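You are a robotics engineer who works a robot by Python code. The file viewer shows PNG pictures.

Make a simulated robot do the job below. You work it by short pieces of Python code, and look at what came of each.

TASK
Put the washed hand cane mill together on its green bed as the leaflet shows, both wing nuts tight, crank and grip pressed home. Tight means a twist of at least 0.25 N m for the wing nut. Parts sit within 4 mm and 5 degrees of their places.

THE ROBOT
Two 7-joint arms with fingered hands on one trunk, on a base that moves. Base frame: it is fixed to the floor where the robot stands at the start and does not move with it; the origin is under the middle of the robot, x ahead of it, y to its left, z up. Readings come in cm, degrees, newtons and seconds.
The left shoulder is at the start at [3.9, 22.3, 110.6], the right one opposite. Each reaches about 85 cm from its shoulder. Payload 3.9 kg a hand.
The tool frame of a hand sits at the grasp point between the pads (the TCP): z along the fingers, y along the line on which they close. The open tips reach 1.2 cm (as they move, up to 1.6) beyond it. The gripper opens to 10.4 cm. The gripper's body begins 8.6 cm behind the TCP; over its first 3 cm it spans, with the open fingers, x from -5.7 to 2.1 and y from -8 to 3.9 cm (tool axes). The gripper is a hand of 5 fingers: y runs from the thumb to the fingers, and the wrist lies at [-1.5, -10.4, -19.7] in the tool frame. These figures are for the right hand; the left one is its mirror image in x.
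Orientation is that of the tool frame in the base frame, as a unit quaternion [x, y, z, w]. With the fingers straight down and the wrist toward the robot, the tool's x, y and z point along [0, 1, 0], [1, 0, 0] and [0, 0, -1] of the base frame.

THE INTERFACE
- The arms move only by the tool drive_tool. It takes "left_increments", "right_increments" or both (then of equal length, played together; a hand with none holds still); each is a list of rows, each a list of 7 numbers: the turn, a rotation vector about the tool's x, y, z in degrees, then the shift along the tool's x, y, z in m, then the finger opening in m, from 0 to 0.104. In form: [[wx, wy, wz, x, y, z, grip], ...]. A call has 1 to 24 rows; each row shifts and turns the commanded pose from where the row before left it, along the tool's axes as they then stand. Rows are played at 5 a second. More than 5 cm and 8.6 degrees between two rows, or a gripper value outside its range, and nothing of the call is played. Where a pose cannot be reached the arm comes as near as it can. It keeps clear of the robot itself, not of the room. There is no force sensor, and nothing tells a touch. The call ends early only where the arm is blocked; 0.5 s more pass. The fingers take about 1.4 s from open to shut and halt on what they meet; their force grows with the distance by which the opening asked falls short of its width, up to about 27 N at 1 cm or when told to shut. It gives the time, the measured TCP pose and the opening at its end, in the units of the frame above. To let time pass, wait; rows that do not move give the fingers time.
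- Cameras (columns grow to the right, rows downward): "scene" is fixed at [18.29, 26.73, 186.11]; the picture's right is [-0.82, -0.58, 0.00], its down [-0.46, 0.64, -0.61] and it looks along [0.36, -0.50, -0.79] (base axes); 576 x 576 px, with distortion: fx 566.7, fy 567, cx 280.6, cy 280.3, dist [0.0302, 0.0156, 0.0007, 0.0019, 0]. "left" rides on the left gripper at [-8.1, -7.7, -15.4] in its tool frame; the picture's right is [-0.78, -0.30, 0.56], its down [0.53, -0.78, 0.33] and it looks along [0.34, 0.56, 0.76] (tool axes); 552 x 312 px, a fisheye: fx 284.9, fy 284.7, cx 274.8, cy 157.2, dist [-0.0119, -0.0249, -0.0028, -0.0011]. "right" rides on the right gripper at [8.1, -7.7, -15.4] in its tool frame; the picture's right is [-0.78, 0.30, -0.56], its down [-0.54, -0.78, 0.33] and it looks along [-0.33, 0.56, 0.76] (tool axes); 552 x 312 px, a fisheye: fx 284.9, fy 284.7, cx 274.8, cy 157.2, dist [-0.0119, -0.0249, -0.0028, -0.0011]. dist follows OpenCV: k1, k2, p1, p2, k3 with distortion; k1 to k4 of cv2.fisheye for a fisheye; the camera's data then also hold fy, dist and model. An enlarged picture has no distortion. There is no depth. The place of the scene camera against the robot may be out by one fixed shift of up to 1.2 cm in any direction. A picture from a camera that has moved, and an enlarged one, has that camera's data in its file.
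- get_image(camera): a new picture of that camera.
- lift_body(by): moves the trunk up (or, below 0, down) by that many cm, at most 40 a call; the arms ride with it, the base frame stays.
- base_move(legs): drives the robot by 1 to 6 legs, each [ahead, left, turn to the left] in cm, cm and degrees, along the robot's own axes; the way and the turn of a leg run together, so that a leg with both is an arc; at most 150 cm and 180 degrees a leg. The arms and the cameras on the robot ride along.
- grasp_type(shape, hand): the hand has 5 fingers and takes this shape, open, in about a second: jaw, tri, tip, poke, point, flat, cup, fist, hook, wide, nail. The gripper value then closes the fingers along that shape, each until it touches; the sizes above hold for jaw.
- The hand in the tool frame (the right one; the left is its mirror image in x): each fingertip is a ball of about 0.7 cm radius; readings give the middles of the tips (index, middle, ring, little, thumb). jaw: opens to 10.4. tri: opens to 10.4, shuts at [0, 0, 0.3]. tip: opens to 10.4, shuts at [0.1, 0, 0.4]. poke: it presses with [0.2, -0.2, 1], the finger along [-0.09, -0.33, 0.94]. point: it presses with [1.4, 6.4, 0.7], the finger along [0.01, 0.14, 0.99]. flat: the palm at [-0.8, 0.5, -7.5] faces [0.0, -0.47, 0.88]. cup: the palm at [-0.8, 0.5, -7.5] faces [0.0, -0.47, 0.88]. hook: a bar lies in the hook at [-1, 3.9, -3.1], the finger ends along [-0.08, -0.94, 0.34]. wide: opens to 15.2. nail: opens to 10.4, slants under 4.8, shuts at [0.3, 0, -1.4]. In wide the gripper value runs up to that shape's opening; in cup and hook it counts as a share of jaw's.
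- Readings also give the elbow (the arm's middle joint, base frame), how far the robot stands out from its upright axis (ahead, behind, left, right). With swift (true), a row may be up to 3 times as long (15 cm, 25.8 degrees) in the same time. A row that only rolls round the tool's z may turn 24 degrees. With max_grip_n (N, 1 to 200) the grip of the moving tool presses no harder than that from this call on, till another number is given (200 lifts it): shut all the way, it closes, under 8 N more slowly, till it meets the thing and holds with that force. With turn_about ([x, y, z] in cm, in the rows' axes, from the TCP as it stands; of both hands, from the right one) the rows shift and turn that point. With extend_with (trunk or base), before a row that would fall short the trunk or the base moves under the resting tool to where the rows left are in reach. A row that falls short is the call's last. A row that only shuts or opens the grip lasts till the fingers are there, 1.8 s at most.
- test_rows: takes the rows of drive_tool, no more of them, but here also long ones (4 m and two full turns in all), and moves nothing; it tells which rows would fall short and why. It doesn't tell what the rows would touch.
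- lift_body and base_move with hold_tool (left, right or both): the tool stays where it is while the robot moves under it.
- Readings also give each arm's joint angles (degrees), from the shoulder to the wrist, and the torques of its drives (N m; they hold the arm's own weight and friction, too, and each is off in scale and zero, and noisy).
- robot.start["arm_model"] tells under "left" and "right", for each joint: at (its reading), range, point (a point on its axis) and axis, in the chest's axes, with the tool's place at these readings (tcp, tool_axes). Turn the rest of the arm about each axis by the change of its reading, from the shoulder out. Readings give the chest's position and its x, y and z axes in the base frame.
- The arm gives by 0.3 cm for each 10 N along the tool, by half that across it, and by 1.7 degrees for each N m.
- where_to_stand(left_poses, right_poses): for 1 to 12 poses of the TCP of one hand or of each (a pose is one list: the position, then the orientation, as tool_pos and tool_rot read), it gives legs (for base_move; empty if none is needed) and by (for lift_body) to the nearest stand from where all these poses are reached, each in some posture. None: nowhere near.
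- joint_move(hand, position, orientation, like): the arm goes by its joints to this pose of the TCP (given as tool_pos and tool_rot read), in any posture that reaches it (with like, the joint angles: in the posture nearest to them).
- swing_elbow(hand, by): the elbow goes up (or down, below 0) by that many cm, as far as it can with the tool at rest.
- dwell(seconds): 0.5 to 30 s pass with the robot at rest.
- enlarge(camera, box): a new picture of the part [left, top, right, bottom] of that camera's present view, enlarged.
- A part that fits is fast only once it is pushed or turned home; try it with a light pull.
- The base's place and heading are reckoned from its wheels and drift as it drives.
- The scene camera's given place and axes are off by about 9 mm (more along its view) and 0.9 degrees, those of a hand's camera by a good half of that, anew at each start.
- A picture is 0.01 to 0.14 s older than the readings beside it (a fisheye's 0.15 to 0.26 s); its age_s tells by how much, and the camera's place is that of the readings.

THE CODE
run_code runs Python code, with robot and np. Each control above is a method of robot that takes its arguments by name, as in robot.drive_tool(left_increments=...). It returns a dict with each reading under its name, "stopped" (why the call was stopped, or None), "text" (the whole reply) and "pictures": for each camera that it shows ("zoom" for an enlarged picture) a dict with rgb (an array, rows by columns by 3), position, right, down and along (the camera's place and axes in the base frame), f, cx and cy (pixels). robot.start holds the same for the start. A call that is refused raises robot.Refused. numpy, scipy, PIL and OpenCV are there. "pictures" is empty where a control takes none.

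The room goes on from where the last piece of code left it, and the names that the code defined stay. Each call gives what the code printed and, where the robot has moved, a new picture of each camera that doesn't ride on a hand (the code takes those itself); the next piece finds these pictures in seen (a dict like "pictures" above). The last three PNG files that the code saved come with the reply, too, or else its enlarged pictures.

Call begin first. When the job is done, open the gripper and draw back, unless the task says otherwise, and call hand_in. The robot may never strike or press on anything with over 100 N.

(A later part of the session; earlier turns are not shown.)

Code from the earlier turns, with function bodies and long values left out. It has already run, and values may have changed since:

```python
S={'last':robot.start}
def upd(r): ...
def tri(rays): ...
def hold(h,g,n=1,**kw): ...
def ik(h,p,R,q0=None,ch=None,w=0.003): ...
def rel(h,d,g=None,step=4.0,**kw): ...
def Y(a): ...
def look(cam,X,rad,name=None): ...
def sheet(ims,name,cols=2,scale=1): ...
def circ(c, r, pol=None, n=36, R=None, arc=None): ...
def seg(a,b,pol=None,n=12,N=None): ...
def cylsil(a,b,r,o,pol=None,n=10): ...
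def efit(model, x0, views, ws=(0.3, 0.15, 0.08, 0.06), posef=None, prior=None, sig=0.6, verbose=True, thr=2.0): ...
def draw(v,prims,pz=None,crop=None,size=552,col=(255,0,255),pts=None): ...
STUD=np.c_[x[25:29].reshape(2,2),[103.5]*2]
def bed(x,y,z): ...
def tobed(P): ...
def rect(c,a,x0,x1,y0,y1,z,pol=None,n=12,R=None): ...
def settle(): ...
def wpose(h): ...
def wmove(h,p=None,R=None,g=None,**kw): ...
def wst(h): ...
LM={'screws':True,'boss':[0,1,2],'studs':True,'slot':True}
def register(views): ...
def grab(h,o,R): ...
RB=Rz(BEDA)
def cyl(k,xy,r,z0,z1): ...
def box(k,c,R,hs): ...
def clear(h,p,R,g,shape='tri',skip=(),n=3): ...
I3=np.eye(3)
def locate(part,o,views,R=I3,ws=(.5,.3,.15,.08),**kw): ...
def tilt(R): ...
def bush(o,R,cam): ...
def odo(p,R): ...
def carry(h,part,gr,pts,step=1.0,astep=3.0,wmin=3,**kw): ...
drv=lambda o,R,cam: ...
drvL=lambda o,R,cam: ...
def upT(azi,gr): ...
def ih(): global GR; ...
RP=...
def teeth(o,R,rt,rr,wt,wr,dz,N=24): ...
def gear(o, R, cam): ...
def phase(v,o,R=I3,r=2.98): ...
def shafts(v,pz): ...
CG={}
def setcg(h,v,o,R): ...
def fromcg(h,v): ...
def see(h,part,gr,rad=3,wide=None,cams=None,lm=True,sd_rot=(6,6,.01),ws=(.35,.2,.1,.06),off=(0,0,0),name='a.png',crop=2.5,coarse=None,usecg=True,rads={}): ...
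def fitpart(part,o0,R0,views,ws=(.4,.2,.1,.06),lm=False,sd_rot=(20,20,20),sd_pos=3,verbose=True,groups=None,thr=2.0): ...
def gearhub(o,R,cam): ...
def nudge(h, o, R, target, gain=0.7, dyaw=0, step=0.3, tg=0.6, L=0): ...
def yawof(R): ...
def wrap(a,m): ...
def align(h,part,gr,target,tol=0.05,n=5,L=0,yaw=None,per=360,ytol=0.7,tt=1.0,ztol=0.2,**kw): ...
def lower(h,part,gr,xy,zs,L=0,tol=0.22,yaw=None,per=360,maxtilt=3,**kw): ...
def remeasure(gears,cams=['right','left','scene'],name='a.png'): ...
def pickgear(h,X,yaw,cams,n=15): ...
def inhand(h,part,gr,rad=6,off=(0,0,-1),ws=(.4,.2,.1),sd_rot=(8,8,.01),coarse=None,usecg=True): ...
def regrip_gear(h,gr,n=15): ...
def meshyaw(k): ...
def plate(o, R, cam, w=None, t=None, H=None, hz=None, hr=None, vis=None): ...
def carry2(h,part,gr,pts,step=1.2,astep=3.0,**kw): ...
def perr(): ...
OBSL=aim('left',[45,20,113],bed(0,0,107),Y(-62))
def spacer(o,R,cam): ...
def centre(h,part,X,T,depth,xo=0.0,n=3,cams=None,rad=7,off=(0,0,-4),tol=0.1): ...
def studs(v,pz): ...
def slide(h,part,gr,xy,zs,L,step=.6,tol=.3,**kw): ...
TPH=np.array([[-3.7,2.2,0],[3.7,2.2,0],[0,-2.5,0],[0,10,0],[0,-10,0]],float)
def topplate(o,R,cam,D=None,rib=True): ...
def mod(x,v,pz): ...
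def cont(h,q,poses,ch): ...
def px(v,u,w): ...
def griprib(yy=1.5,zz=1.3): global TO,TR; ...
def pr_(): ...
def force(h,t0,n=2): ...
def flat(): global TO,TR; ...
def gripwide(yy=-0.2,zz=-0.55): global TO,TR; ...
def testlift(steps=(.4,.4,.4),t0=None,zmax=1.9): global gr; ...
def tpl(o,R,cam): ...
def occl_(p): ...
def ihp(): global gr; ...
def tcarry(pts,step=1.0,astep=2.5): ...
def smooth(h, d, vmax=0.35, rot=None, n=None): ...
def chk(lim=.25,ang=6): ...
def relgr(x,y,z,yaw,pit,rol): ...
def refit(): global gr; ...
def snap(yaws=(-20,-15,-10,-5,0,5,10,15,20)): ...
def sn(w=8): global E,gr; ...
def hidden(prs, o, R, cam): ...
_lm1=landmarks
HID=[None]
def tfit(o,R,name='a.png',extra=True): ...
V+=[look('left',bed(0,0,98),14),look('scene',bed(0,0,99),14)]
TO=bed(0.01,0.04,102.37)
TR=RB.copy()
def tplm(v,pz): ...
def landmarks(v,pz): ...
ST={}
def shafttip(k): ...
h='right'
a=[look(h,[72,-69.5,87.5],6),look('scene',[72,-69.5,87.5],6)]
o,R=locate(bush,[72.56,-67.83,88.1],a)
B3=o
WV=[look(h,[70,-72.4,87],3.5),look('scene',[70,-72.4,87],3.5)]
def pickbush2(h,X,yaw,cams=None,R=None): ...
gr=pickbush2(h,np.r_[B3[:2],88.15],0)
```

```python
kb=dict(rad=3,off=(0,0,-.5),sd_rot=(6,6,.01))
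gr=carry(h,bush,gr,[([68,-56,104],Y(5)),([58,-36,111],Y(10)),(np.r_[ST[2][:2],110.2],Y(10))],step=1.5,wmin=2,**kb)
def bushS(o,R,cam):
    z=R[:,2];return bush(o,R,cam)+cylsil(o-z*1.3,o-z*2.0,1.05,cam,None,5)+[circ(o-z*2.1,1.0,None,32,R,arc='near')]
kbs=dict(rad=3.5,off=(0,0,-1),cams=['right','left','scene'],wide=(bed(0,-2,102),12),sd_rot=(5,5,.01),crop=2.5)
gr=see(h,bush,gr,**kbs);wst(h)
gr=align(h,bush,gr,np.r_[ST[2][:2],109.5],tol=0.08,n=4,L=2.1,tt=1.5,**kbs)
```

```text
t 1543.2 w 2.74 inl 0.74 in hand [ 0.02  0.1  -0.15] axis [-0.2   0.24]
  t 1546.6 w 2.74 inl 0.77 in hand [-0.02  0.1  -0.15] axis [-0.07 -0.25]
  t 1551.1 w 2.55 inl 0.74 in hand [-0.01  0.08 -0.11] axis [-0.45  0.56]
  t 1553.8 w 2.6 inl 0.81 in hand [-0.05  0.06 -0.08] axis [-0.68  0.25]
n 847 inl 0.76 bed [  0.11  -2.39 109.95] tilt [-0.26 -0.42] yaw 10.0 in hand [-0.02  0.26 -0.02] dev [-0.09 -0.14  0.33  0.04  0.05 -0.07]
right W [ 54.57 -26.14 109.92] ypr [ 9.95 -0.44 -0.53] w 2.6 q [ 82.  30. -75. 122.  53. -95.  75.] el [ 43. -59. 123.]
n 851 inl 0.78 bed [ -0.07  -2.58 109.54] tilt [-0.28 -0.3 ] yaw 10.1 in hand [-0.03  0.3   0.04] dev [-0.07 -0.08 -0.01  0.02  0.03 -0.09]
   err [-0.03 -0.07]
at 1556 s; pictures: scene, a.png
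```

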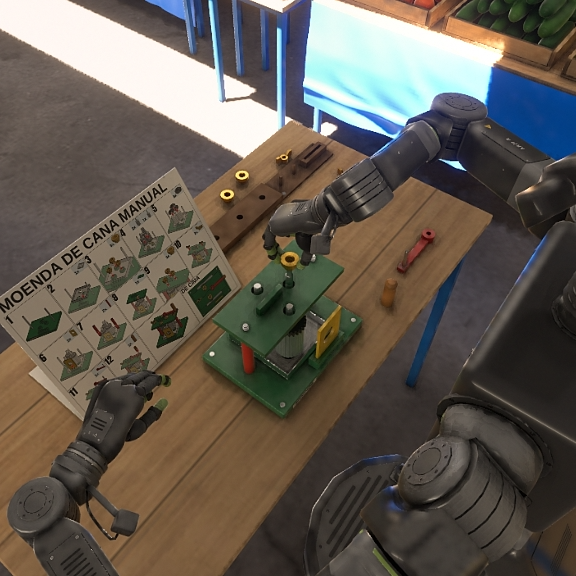

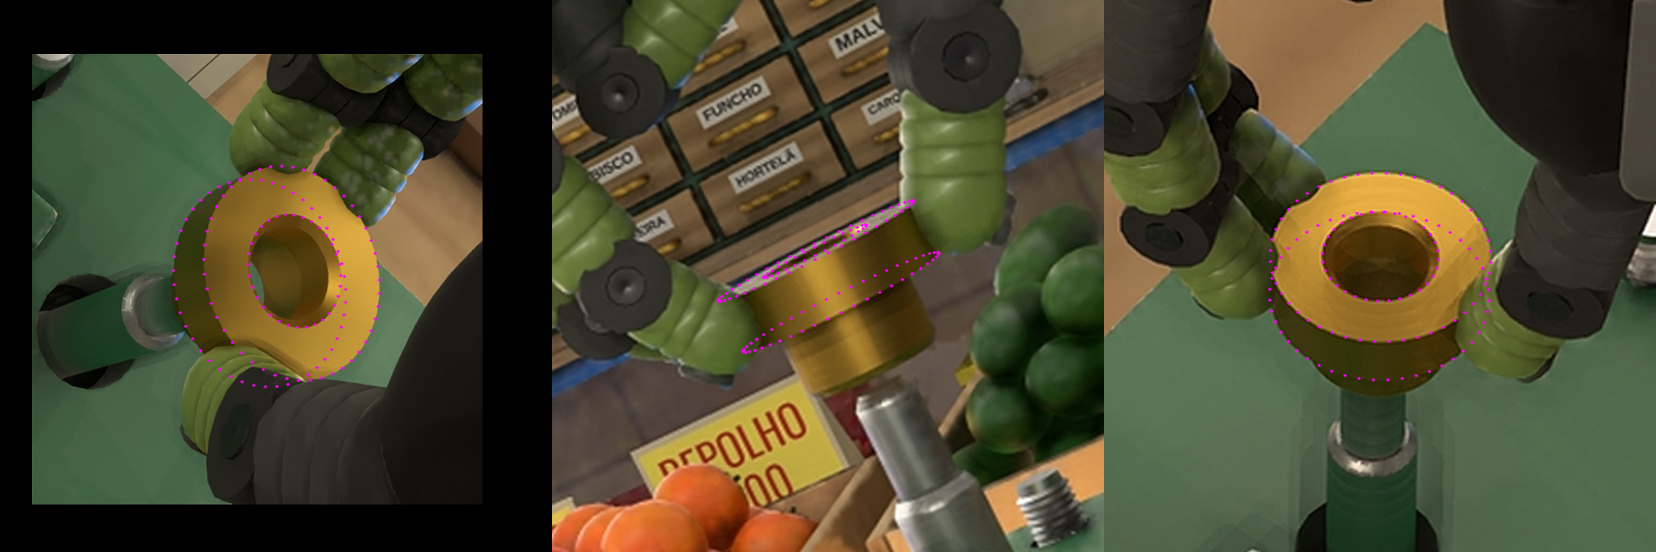

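```python
HC=[TO+TR@TPH[k] for k in range(3)]
LM['holes']=[0,1]
gr,ok=lower(h,bush,gr,ST[2],[107.8,107.2,106.6,104.8],L=2.1,maxtilt=4,**kbs)
if ok:
    gr,ok=lower(h,bush,gr,(HC[2]+ST[2])/2,[104.35,104.0,103.7],L=2.1,maxtilt=4,**kbs)
```

```text
n 821 inl 0.81 bed [ -0.1   -2.54 107.79] tilt [0.27 0.08] yaw 10.1 in hand [0.01 0.21 0.07] dev [-0.12 -0.11  0.15 -0.02  0.09 -0.08]
n 805 inl 0.81 bed [ -0.04  -2.54 107.22] tilt [-0.   -0.13] yaw 10.1 in hand [-0.16  0.19  0.08] dev [-0.1  -0.02  0.14  0.08  0.02 -0.01]
n 809 inl 0.79 bed [ -0.11  -2.54 106.55] tilt [-0.01 -0.06] yaw 10.1 in hand [-0.1   0.11  0.21] dev [-0.03 -0.02  0.1   0.05 -0.01  0.  ]
n 804 inl 0.77 bed [ -0.06  -2.46 104.79] tilt [ 0.5  -0.08] yaw 10.1 in hand [0.13 0.26 0.08] dev [-0.04 -0.06  0.06  0.01  0.05 -0.05]
n 821 inl 0.76 bed [ -0.03  -2.53 104.32] tilt [ 0.73 -0.02] yaw 10.2 in hand [-0.19  0.23  0.01] dev [-0.08  0.04  0.18 -0.04  0.01 -0.11]
n 798 inl 0.74 bed [  0.03  -2.47 103.99] tilt [-0.07  1.11] yaw 10.1 in hand [-0.11  0.24  0.04] dev [-0.03 -0.04  0.15 -0.02  0.02 -0.05]
n 804 inl 0.75 bed [  0.04  -2.56 103.75] tilt [ 0.16 -0.66] yaw 10.2 in hand [-0.06  0.29 -0.04] dev [-0.07 -0.11  0.19  0.    0.07 -0.  ]
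at 1569 s; pictures: scene, a.png
```

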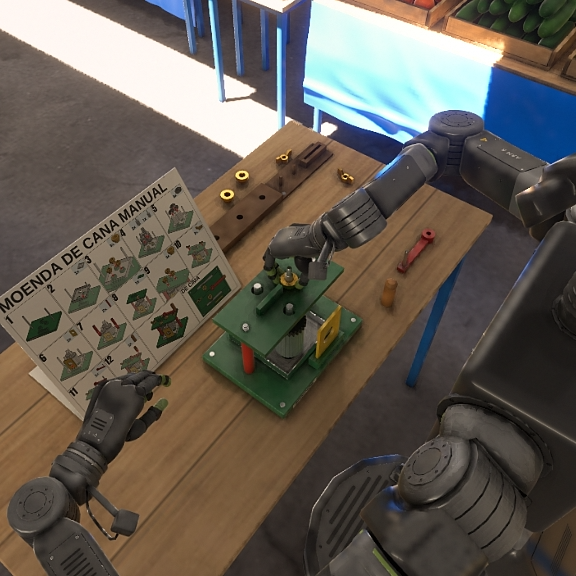

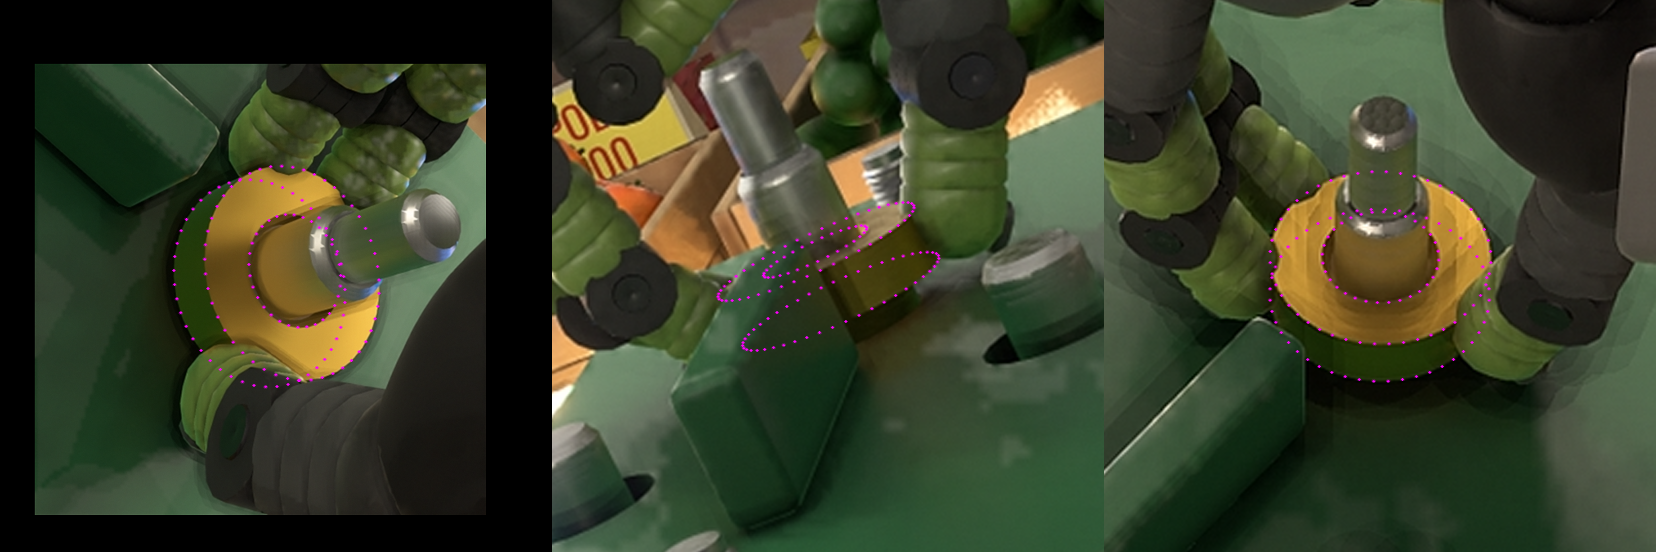

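```python
rel(h,[0,0,-.25],step=.15);hold(h,0.042,4);rel(h,[0,0,2],step=.7);rel(h,[0,0,4],step=2);settle();CG.pop(h,None)
def checkbush(k,name='a.png'):
    X=HC[k]+[0,0,.9];a=[look(c,X,4) for c in ('right','left','scene')]+[look(c,bed(0,0,102),12) for c in ('right','left')]
    for w in a[3:]: w.lmonly=True
    o,R=fitpart(bush,X,I3,a,lm=True,ws=(.45,.25,.12,.06),sd_rot=(3,3,.01),verbose=False);print('bush',k,'inl %.2f'%efit.inl,tobed(o)[0],tilt(R))
    sheet([draw(v,bush(o,R,0),crop=2.5) for v in a[:3]],name,3);return o
UB={};UB[2]=checkbush(2)
```

```text
bush 2 inl 0.80 [  0.05  -2.52 103.28] [-0.16  0.32]
at 1574 s; pictures: scene, a.png
```

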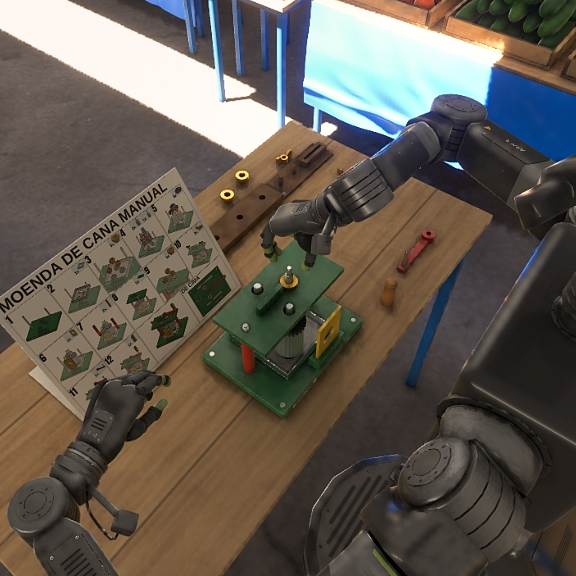

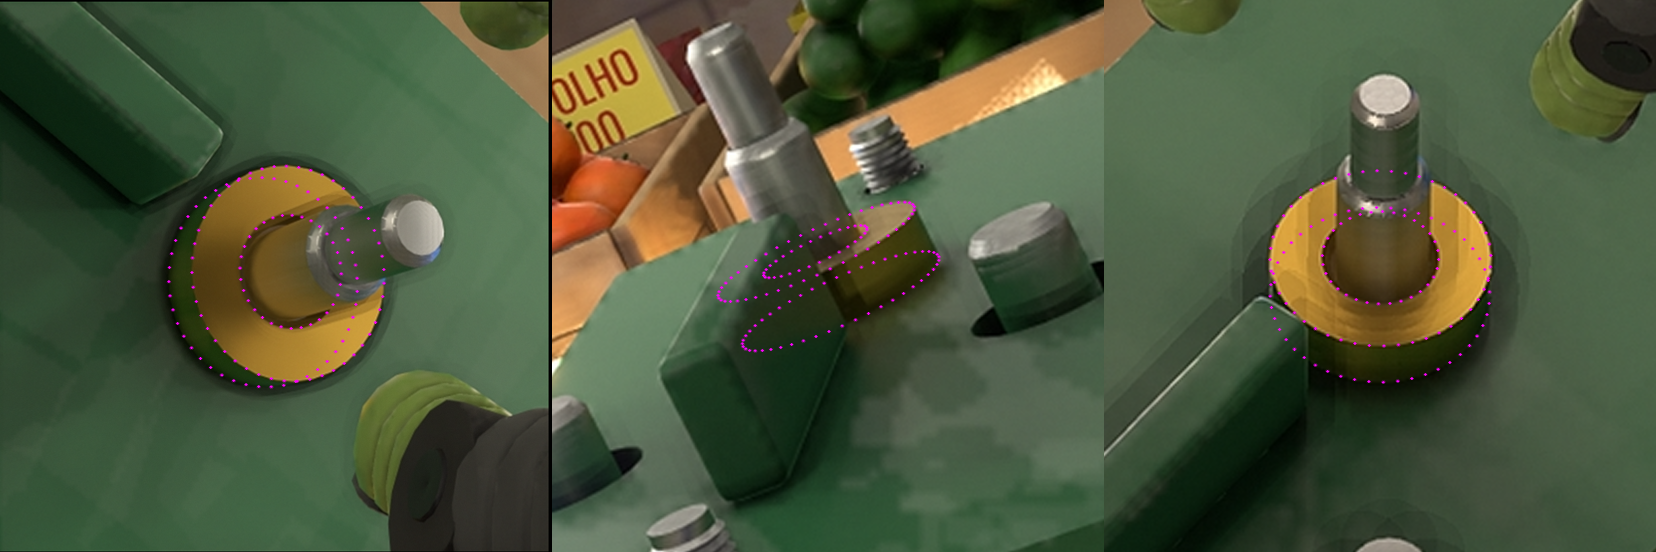

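```python
LM['bush']={2:UB[2]};cyl('ub2',UB[2],1.65,102.37,103.28)
def landmarks(v,pz):
    b=LM.get('bush',{});LM['bush']={}
    pr=hidden(_lm1(v,pz),TO,TR,pz[0]);LM['bush']=b
    return pr+tplm(v,pz)+[circ(o,1.65,None,24) for o in b.values()]
wmove(h,[63,-42,114],Y(45),0.045)
r=upd(robot.base_move(legs=[[13,-5,0]],hold_tool='both'));print(r['stopped']);wst('left');wst('right');print([ (k,r[k]) for k in r if 'base' in k or 'stands' in k])
V=[]
for p,yw in (([58,-36,114],70),([57,-28,115],50)):
    wmove('right',p,Y(yw));settle();V.append(look('right',bed(-2,0,97),14));wst('right')
register(V);sheet([draw(v,[dict(P=p['P'][p.get('mask',slice(None))]) for p in landmarks(v,v.pose()) if np.any(p.get('mask',True))]) for v in V],'a.png')
```

```text
None
left W [ 55.44   5.2  107.74] ypr [-70.   -48.47 -12.14] w 2.09 q [-32.  72.  23. 101. 161. -76. -89.] el [ 24.  27. 117.]
right W [ 63.18 -41.42 114.04] ypr [45.2  -0.15 -0.06] w 4.46 q [ 83.  60. -65. 129.  84. -73.  25.] el [ 45. -76. 125.]
[('stands out', [43.2, 31.6, 60.6, 56.5])]
right W [ 58.34 -35.82 114.01] ypr [70.05 -0.13 -0.09] w 4.46 q [ 82.  52. -64. 130.  94. -72.   8.] el [ 49. -74. 124.]
right W [ 56.97 -28.22 115.1 ] ypr [50.09  0.32 -0.12] w 4.46 q [ 90.  35. -69. 134.  76. -81.  49.] el [ 56. -66. 127.]
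fit n 497 inl 0.88 med px 0.23
blobs 5 odo [-0.15  0.05  0.06] dev [[-0.07 -0.    0.14  0.07  0.03 -0.  ]
 [-0.08  0.1   0.09 -0.   -0.    0.05]]
at 1585 s; pictures: scene, a.png
```

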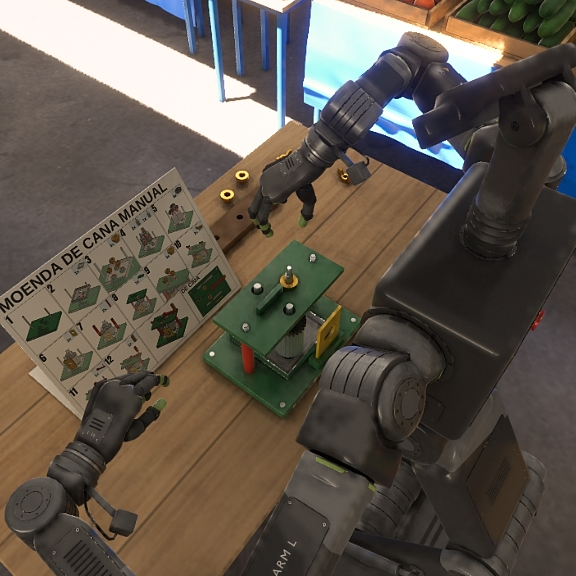

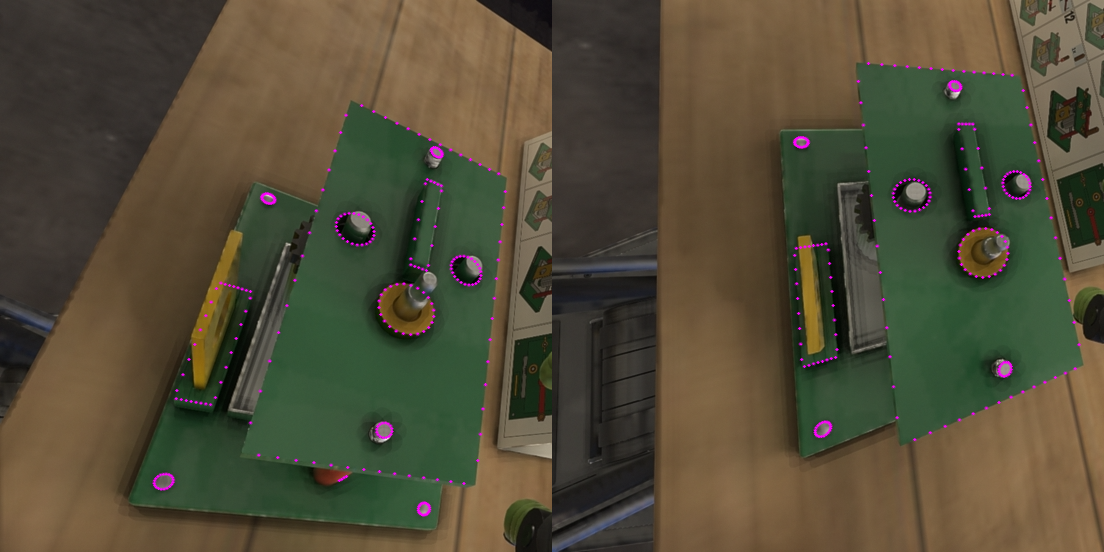

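```python
wmove(h,[66,-44,113],Y(35),0.045);wmove(h,[80,-50,106],Y(25));wmove(h,[90.3,-49,96],Y(20));settle();wst(h)
a=[look(h,[90.3,-48.7,88],7),look('scene',[90.3,-48.7,88],7)]
B5,_=locate(bush,[90.3,-48.7,88.15],a,ws=(.7,.4,.2,.1))
b=[look(h,[91.5,-57,88],7),look('scene',[91.5,-57,88],7)]
B4,_=locate(bush,[91.5,-57,88.15],b,ws=(.7,.4,.2,.1))
g=[seg([x,-54,z],[x,-40,z],n=20) for x in (85,86) for z in (89,)]+[seg([86,-66,86.9],[86,-52,86.9],n=20)]
sheet([draw(v,bush(B5,I3,0)+bush(B4,I3,0)+g) for v in a+b],'a.png')
for yw in (0,20,35,50): print(yw,[ (ik(h,*odo(X,Y(yw)))[0].round(0),round(ik(h,*odo(X,Y(yw)))[1],2)) for X in (B5,B4)])
```

```text
right W [ 90.67 -48.94  96.02] ypr [20.01 -0.12  0.23] w 4.46 q [ 71.  36. -73.  65.  68. -51.  10.] el [ 54. -67. 118.]
fit n 172 inl 0.77 med px 0.14
 part [ 89.91 -49.    88.64] ypr [0. 0. 0.] sd [0.07 0.08 0.09 0.01 0.01 0.01]
fit n 148 inl 0.90 med px 0.08
 part [ 91.14 -56.43  88.26] ypr [ 0. -0. -0.] sd [0.09 0.1  0.11 0.01 0.01 0.01]
0 [(array([ 63.,  32., -74.,  66.,  45., -51.,  42.]), np.float64(0.0)), (array([ 64.,  36., -74.,  58.,  55., -45.,  29.]), np.float64(0.0))]
20 [(array([ 64.,  34., -75.,  61.,  66., -43.,   8.]), np.float64(0.0)), (array([ 63.,  35., -69.,  50.,  77., -43., -11.]), np.float64(0.0))]
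35 [(array([ 63.,  31., -68.,  53.,  81., -46., -22.]), np.float64(0.0)), (array([ 63.,  31., -60.,  38.,  88., -51., -42.]), np.float64(0.01))]
50 [(array([ 63.,  26., -60.,  41.,  90., -56., -50.]), np.float64(0.01)), (array([ 69.,  19., -51.,  11.,  92., -62., -75.]), np.float64(0.1))]
at 1590 s; pictures: scene, a.png
```

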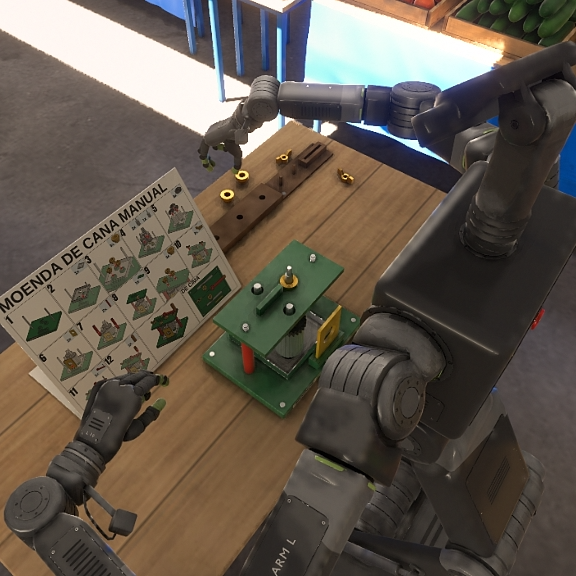

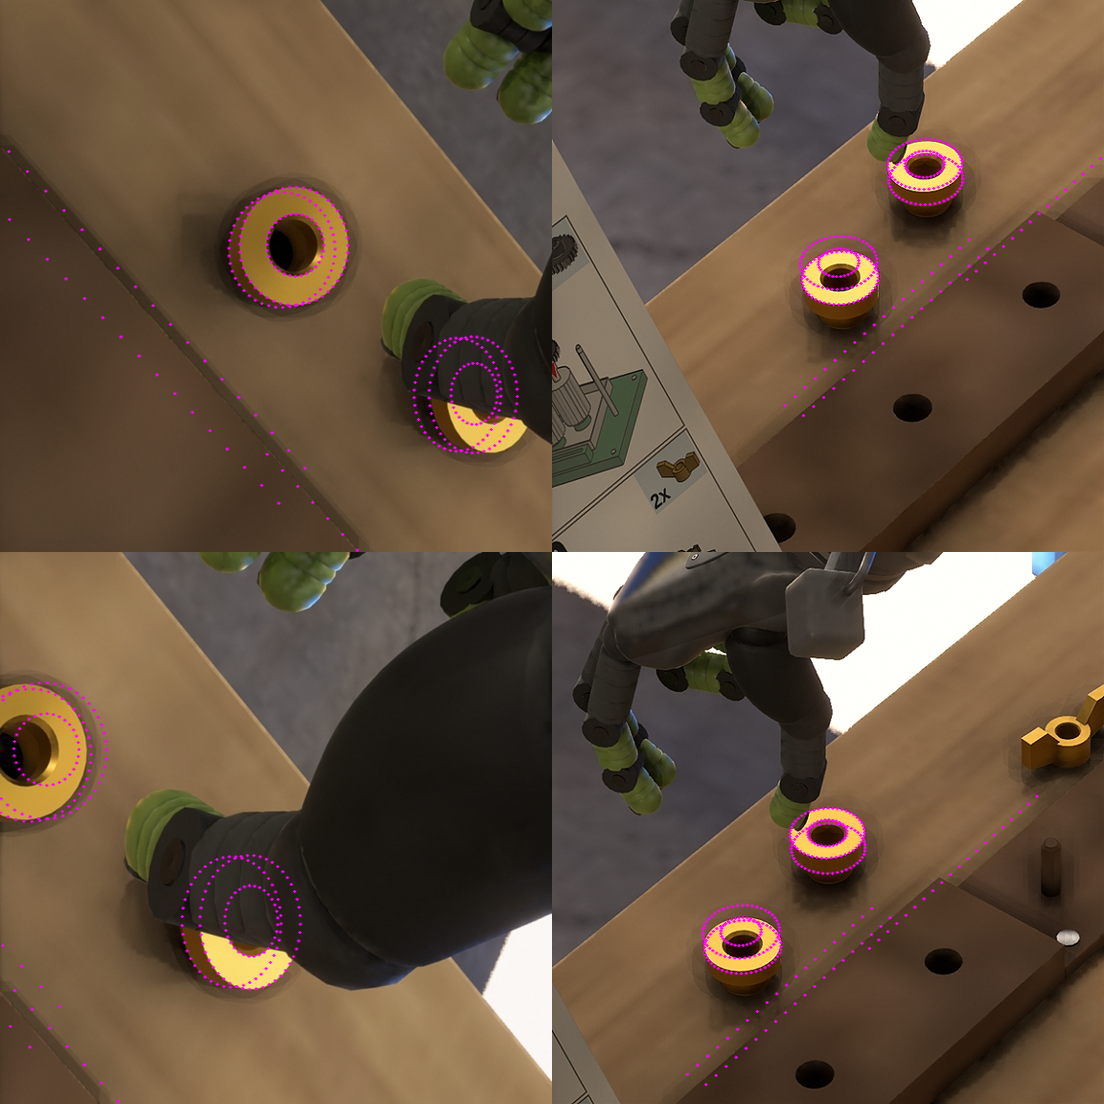

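```python
X5=tri([a[0].ray((294,245)),a[1].ray((840-552,276))]);print(X5,a[0].onz((294,245),88.15),a[1].onz((288,276),88.15),a[1].onz((373,165),88.15),b[0].onz((237,935-552),88.15))
for v in a+b: v.d=np.zeros(6)
X5=np.array(X5[0] if isinstance(X5,tuple) else X5)
B5,_=locate(bush,X5,a,ws=(.3,.15,.08));print([v.d for v in a])
sheet([draw(v,bush(B5,I3,0),crop=2.5) for v in a],'a.png')
```

```text
(array([ 90.18, -48.94,  88.33]), [0.21904324128043146, 0.21904324128040764]) [ 90.05 -49.08  88.15] [ 90.53 -49.    88.15] [ 91.98 -56.41  88.15] [ 90.6  -56.37  88.15]
fit n 125 inl 0.55 med px 0.49
 part [ 89.72 -48.79  89.04] ypr [0. 0. 0.] sd [0.08 0.08 0.1  0.01 0.01 0.01]
[array([ 0.1 ,  0.18, -0.06, -0.06,  0.03, -0.02]), array([-0.02,  0.01, -0.  , -0.  , -0.01, -0.  ])]
at 1590 s; pictures: a.png
```

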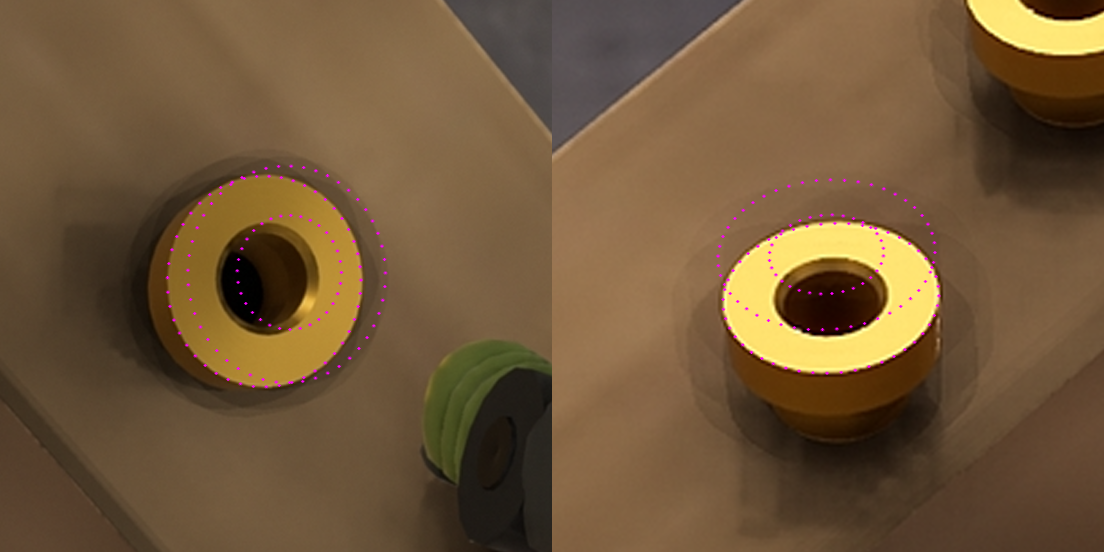

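```python
for v in a+b: v.d=np.zeros(6)
def bushtop(o,R,cam): return [circ(o,1.65,('Y',1),48,R),circ(o,0.87,None,32,R)]
X5,e=tri([a[0].ray((294,245)),a[1].ray((288,276))]);X4,e2=tri([b[0].ray((237,935-552)),a[1].ray((373,165))]);print(X5,e,X4,e2)
B5,_=locate(bushtop,X5,a,ws=(.3,.15,.08));B5,_=locate(bush,B5,a,ws=(.12,.08));print([v.d for v in a])
B4=a[1].onz((373,165),B5[2]);print(B4)
sheet([draw(v,bush(B5,I3,0)+bush(B4,I3,0)) for v in a],'a.png')
```

```text
[ 89.43 -48.19  89.48] [0.1978871079137316, 0.1978871079137062] [ 89.75 -54.46  90.93] [0.32772180686526703, 0.32772180686527025]
fit n 106 inl 0.86 med px 0.15
 part [ 90.06 -48.65  88.58] ypr [ 0.  0. -0.] sd [0.08 0.08 0.09 0.01 0.01 0.01]
fit n 153 inl 0.80 med px 0.13
 part [ 90.08 -48.66  88.57] ypr [-0.  0. -0.] sd [0.08 0.08 0.09 0.01 0.01 0.01]
[array([ 0.38, -0.16, -0.03,  0.05,  0.1 , -0.01]), array([ 0.02,  0.04,  0.01, -0.01,  0.01, -0.  ])]
[ 91.64 -56.13  88.57]
at 1590 s; pictures: a.png
```

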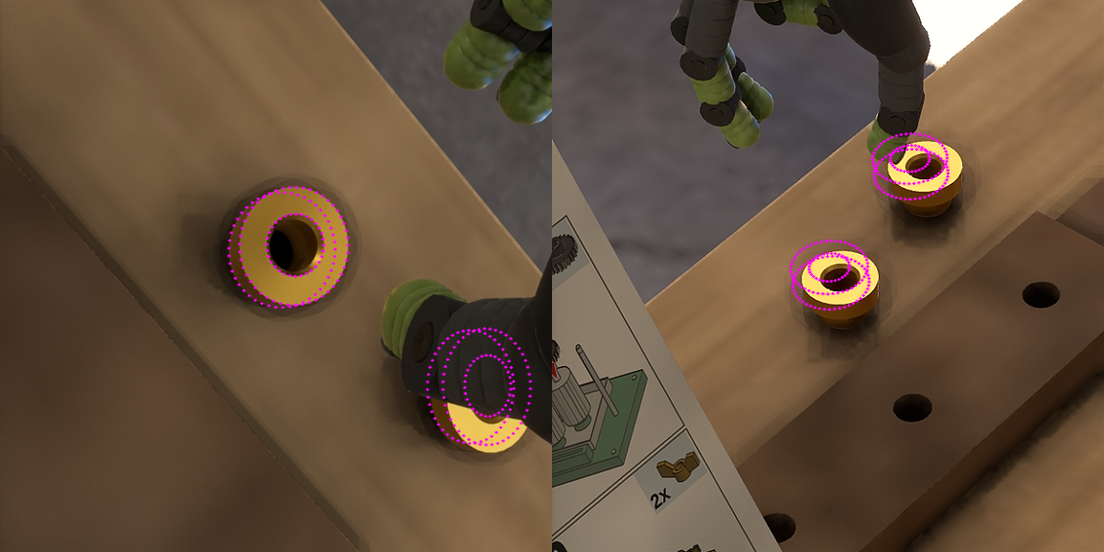

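```python
for v in a+b: v.d=np.zeros(6)
k=576/552
X5,e=tri([a[0].ray((294,245)),a[1].ray((288*k,276*k))]);X4,e2=tri([b[0].ray((237,935-552)),a[1].ray((373*k,165*k))]);print(X5,e,X4,e2)
B5,_=locate(bush,X5,a,ws=(.2,.12,.08));print([v.d for v in a])
B4=a[1].onz((373*k,165*k),B5[2]);print(B4)
sheet([draw(v,bush(B5,I3,0)+bush(B4,I3,0)) for v in a],'a.png')
print('rack edge',[a[0].onz(p,z) for z in (88.3,89) for p in ((10,170),(340,545))],[a[1].onz(np.array(p)*k,z) for z in (88.3,89) for p in ((490,212),(185,445))])
```

```text
[ 89.49 -48.5   88.62] [0.09901319137582894, 0.09901319137581367] [ 90.11 -55.4   89.6 ] [0.022641344547418854, 0.022641344547391216]
fit n 205 inl 0.99 med px 0.09
 part [ 89.65 -48.72  88.26] ypr [ 0. -0. -0.] sd [0.07 0.07 0.09 0.01 0.01 0.01]
[array([ 0.05,  0.18, -0.05, -0.05,  0.01, -0.01]), array([-0.02,  0.01, -0.  , -0.  , -0.01, -0.  ])]
[ 91.16 -56.49  88.26]
rack edge [array([ 85.54, -42.22,  88.3 ]), array([ 85.16, -55.09,  88.3 ]), array([ 85.4 , -42.27,  89.  ]), array([ 85.03, -54.76,  89.  ])] [array([ 85.07, -57.09,  88.3 ]), array([ 86.68, -38.51,  88.3 ]), array([ 84.59, -56.49,  89.  ]), array([ 86.19, -38.04,  89.  ])]
at 1590 s; pictures: a.png
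```

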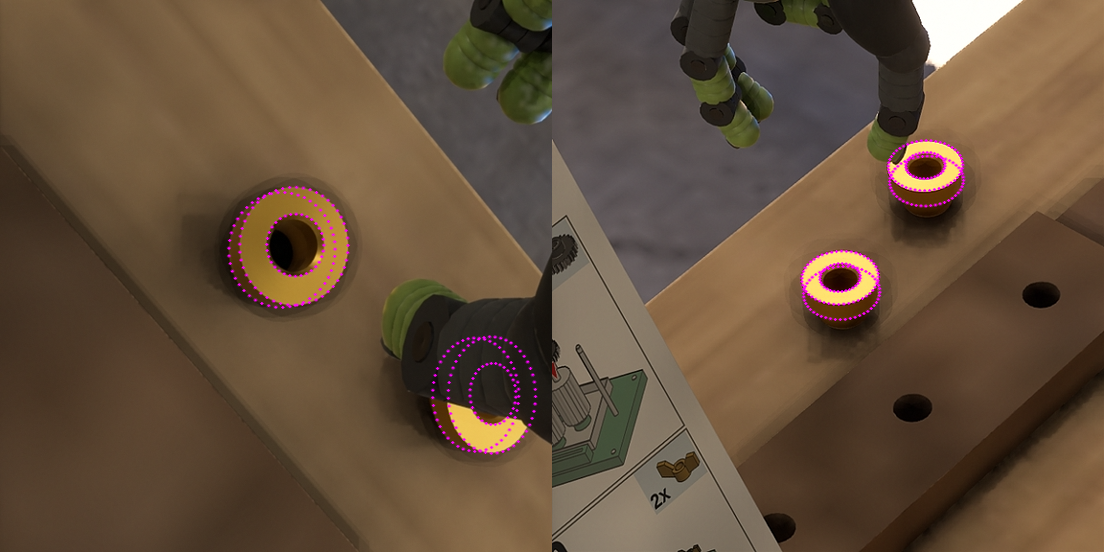

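```python
wmove(h,B5+[0,0,4],Y(35),0.046)
gr=pickbush2(h,np.r_[B5[:2],88.2],35)
gr=carry(h,bush,gr,[([84,-48,100],Y(40)),([72,-42,108],Y(60)),([60,-33,110],Y(85)),([52,-26,110],Y(90)),(np.r_[ST[0][:2],107.2],Y(90))],step=1.5,wmin=2,**kb)
gr=see(h,bush,gr,**kbs);wst(h)
```

```text
inl 0.97 [ 89.66 -48.73  88.21] e [ 0.22  0.06 -1.25]
inl 0.95 [ 89.63 -48.71  88.24] e [-0.1 -0.  -0. ]
2.65 [[0.86, 1.93, 0.39], [-0.89, 1.89, 0.36], [-2.45, -0.44, -6.5], [-3.7, -0.44, -7.12], [-0.18, -2.19, 0.31]]
n 190 inl 0.86 bed [ 35.61 -24.31  92.2 ] tilt [ 0.02 -0.16] yaw 0.0 in hand [-0.08 -0.2  -0.17] dev [-0.06  0.16 -0.11 -0.06  0.02 -0.02]
  t 1601.4 w 2.55 inl 0.72 in hand [ 0.09 -0.05 -0.12] axis [0.78 0.37]
  t 1603.9 w 2.59 inl 0.70 in hand [ 0.12 -0.02 -0.13] axis [-0.29  0.51]
  t 1607.1 w 2.59 inl 0.75 in hand [ 0.12 -0.03 -0.15] axis [-0.55  0.44]
  t 1610.5 w 2.59 inl 0.69 in hand [ 0.1   0.   -0.14] axis [-0.62  1.01]
  t 1613.1 w 2.64 inl 0.75 in hand [ 0.13 -0.02 -0.13] axis [-0.38  0.41]
  t 1615.2 w 2.41 inl 0.70 in hand [ 0.12 -0.06 -0.06] axis [ 0.45 -0.23]
n 809 inl 0.74 bed [ -3.45   2.06 107.12] tilt [-1.36 -0.95] yaw 55.0 in hand [ 0.08 -0.04  0.14] dev [-0.04 -0.01  0.14  0.06  0.1   0.04]
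right W [ 51.48 -21.52 107.26] ypr [89.95 -0.23 -0.8 ] w 2.41 q [ 78.  26. -77. 130.  78. -66.  13.] el [ 57. -61. 120.]
at 1616 s; pictures: scene, a.png
```

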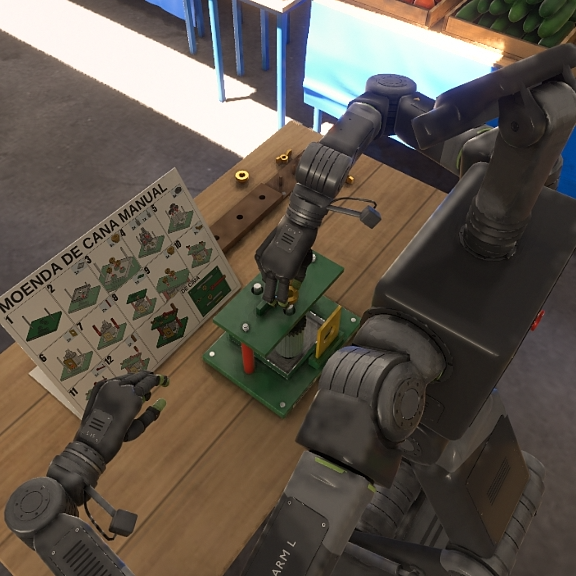

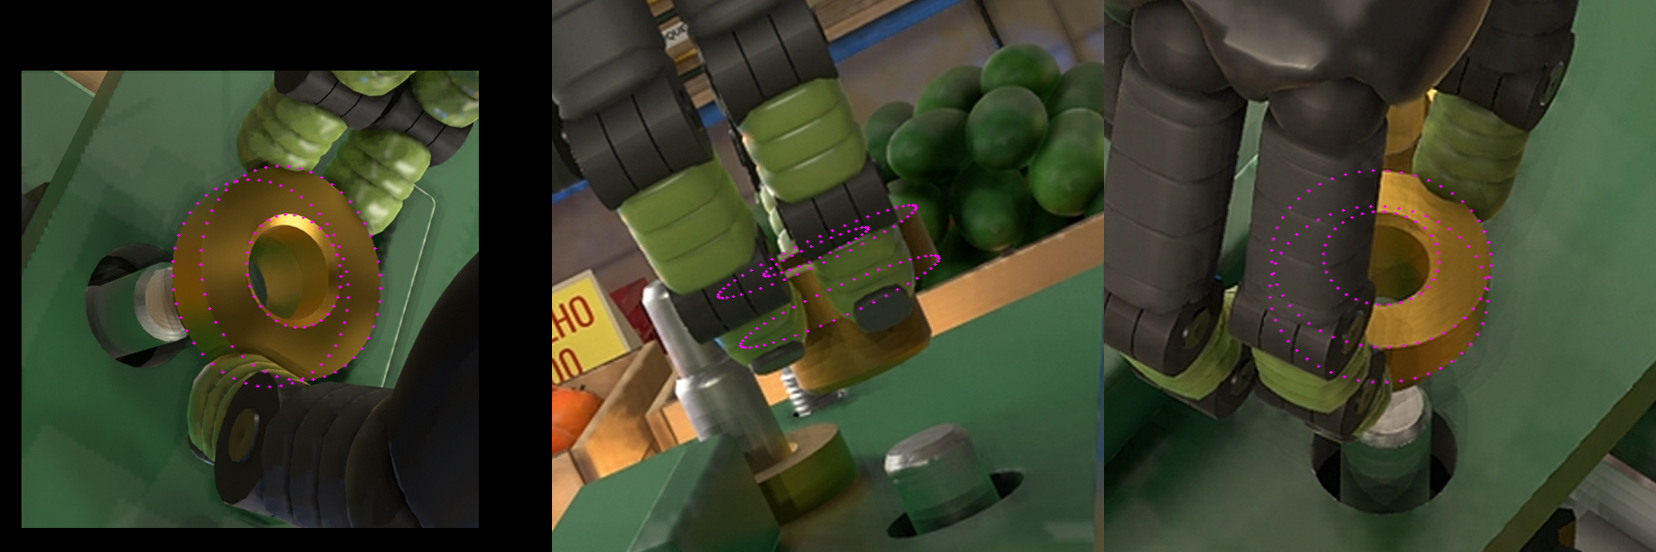

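```python
def retip(k):
    f,X=shafttip(k);a=[look(c,ST[k],4) for c in ('right','left','scene')]
    for v,w in zip(a,see.views): v.d=w.d.copy()
    x=efit(lambda x,v,pz:f(ST[k]+np.r_[x,0],I3,pz[0]),np.zeros(2),a,(.2,.1,.06),prior=lambda x:x/.2,verbose=False);ST[k]=ST[k]+np.r_[x,0];print('tip',k,tobed(ST[k])[0],'inl %.2f'%efit.inl)
retip(0)
gr=align(h,bushS,gr,np.r_[ST[0][:2],105.95],tol=0.06,n=5,L=2.1,tt=1.5,**kbs)
LM['holes']=[1]
gr,ok=lower(h,bushS,gr,ST[0],[105.5,105.1,104.7],L=2.1,maxtilt=4,**kbs)
```

```text
tip 0 [ -3.63   2.12 103.58] inl 0.81
n 845 inl 0.72 bed [ -3.47   2.11 105.96] tilt [-0.13  0.68] yaw 54.8 in hand [ 0.12 -0.01  0.02] dev [-0.09  0.09  0.03  0.04  0.03  0.05]
n 831 inl 0.74 bed [ -3.61   2.1  105.87] tilt [0.26 0.28] yaw 54.8 in hand [0.03 0.02 0.03] dev [-0.08  0.12 -0.04  0.03  0.13  0.13]
   err [ 0.01 -0.02]
n 785 inl 0.71 bed [ -3.61   2.03 105.49] tilt [ 0.31 -0.04] yaw 54.8 in hand [ 0.   -0.08  0.17] dev [-0.06  0.06  0.09 -0.    0.02  0.08]
n 781 inl 0.73 bed [ -3.6    2.11 105.14] tilt [-0.12  0.24] yaw 54.8 in hand [ 0.1  -0.1   0.05] dev [-0.07  0.15 -0.03  0.02  0.1   0.02]
n 742 inl 0.74 bed [ -3.66   2.16 104.69] tilt [0.84 1.23] yaw 54.8 in hand [ 0.04 -0.01 -0.01] dev [-0.15  0.19  0.17  0.02  0.1  -0.  ]
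at 1623 s; pictures: scene, a.png
```

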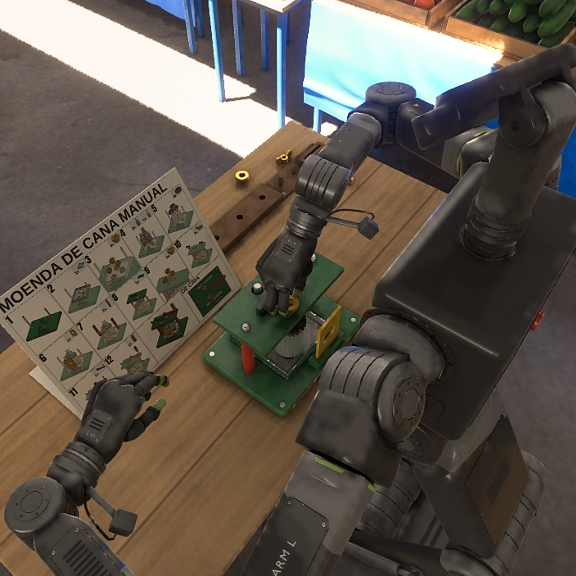

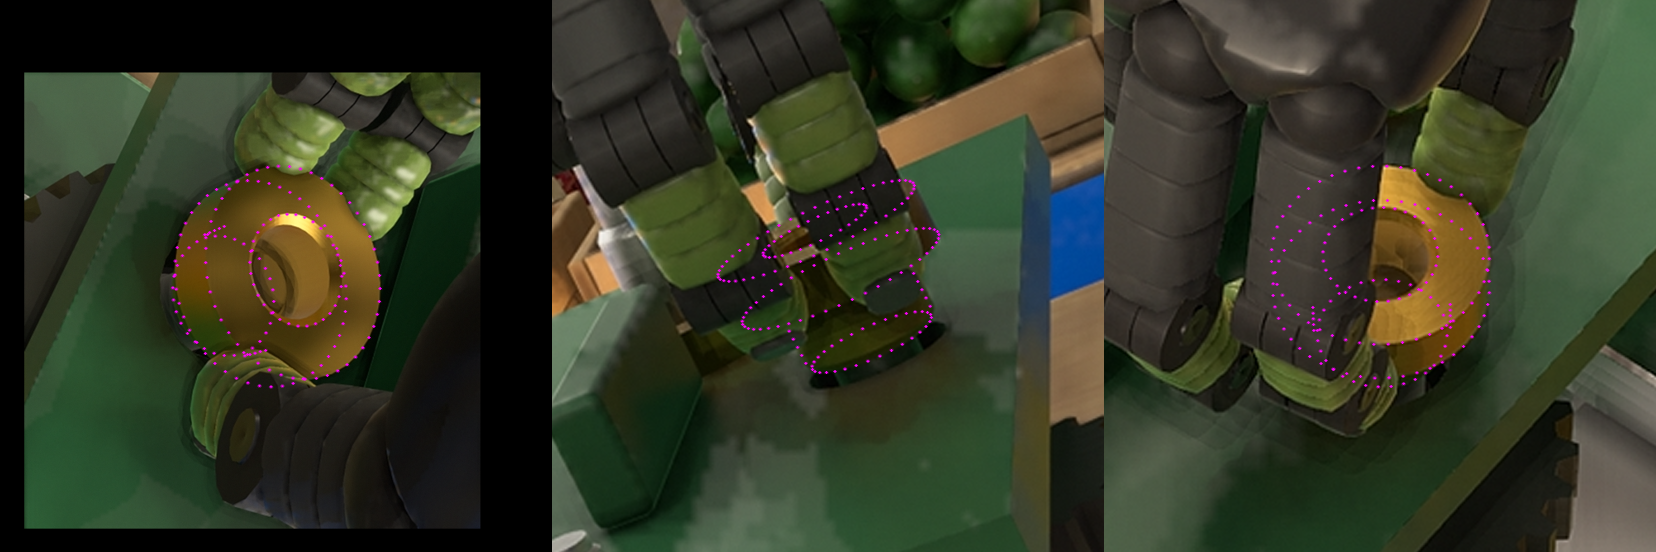

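```python
HB=[bed(-3.7,2.2,102.37),bed(3.7,2.2,102.37)]
gr,ok=lower(h,bushS,gr,HB[0],[104.3,103.95,103.65],L=2.1,maxtilt=4,**kbs)
if ok:
    rel(h,[0,0,-.15],step=.15);hold(h,0.042,4);rel(h,[0,0,2],step=.7);rel(h,[0,0,4],step=2);wmove(h,[53,-27,112],Y(70));settle();CG.pop(h,None)
    UB[0]=checkbush(0,'b.png')
```

```text
n 720 inl 0.72 bed [ -3.7    2.14 104.27] tilt [-0.39 -0.75] yaw 54.8 in hand [ 0.03 -0.08  0.01] dev [-0.12 -0.01  0.13 -0.05  0.15 -0.08]
n 754 inl 0.68 bed [ -3.65   2.16 103.97] tilt [-0.12  0.35] yaw 54.8 in hand [ 0.   -0.02  0.02] dev [ 0.07  0.12  0.01 -0.01  0.12  0.02]
n 730 inl 0.70 bed [ -3.73   2.22 103.73] tilt [-0.92  0.34] yaw 54.7 in hand [ 0.08 -0.15  0.04] dev [-0.05 -0.08  0.11 -0.06 -0.02 -0.  ]
bush 0 inl 0.79 [ -3.73   2.17 103.28] [-0.06  0.03]
at 1634 s; pictures: scene, a.png, b.png
```

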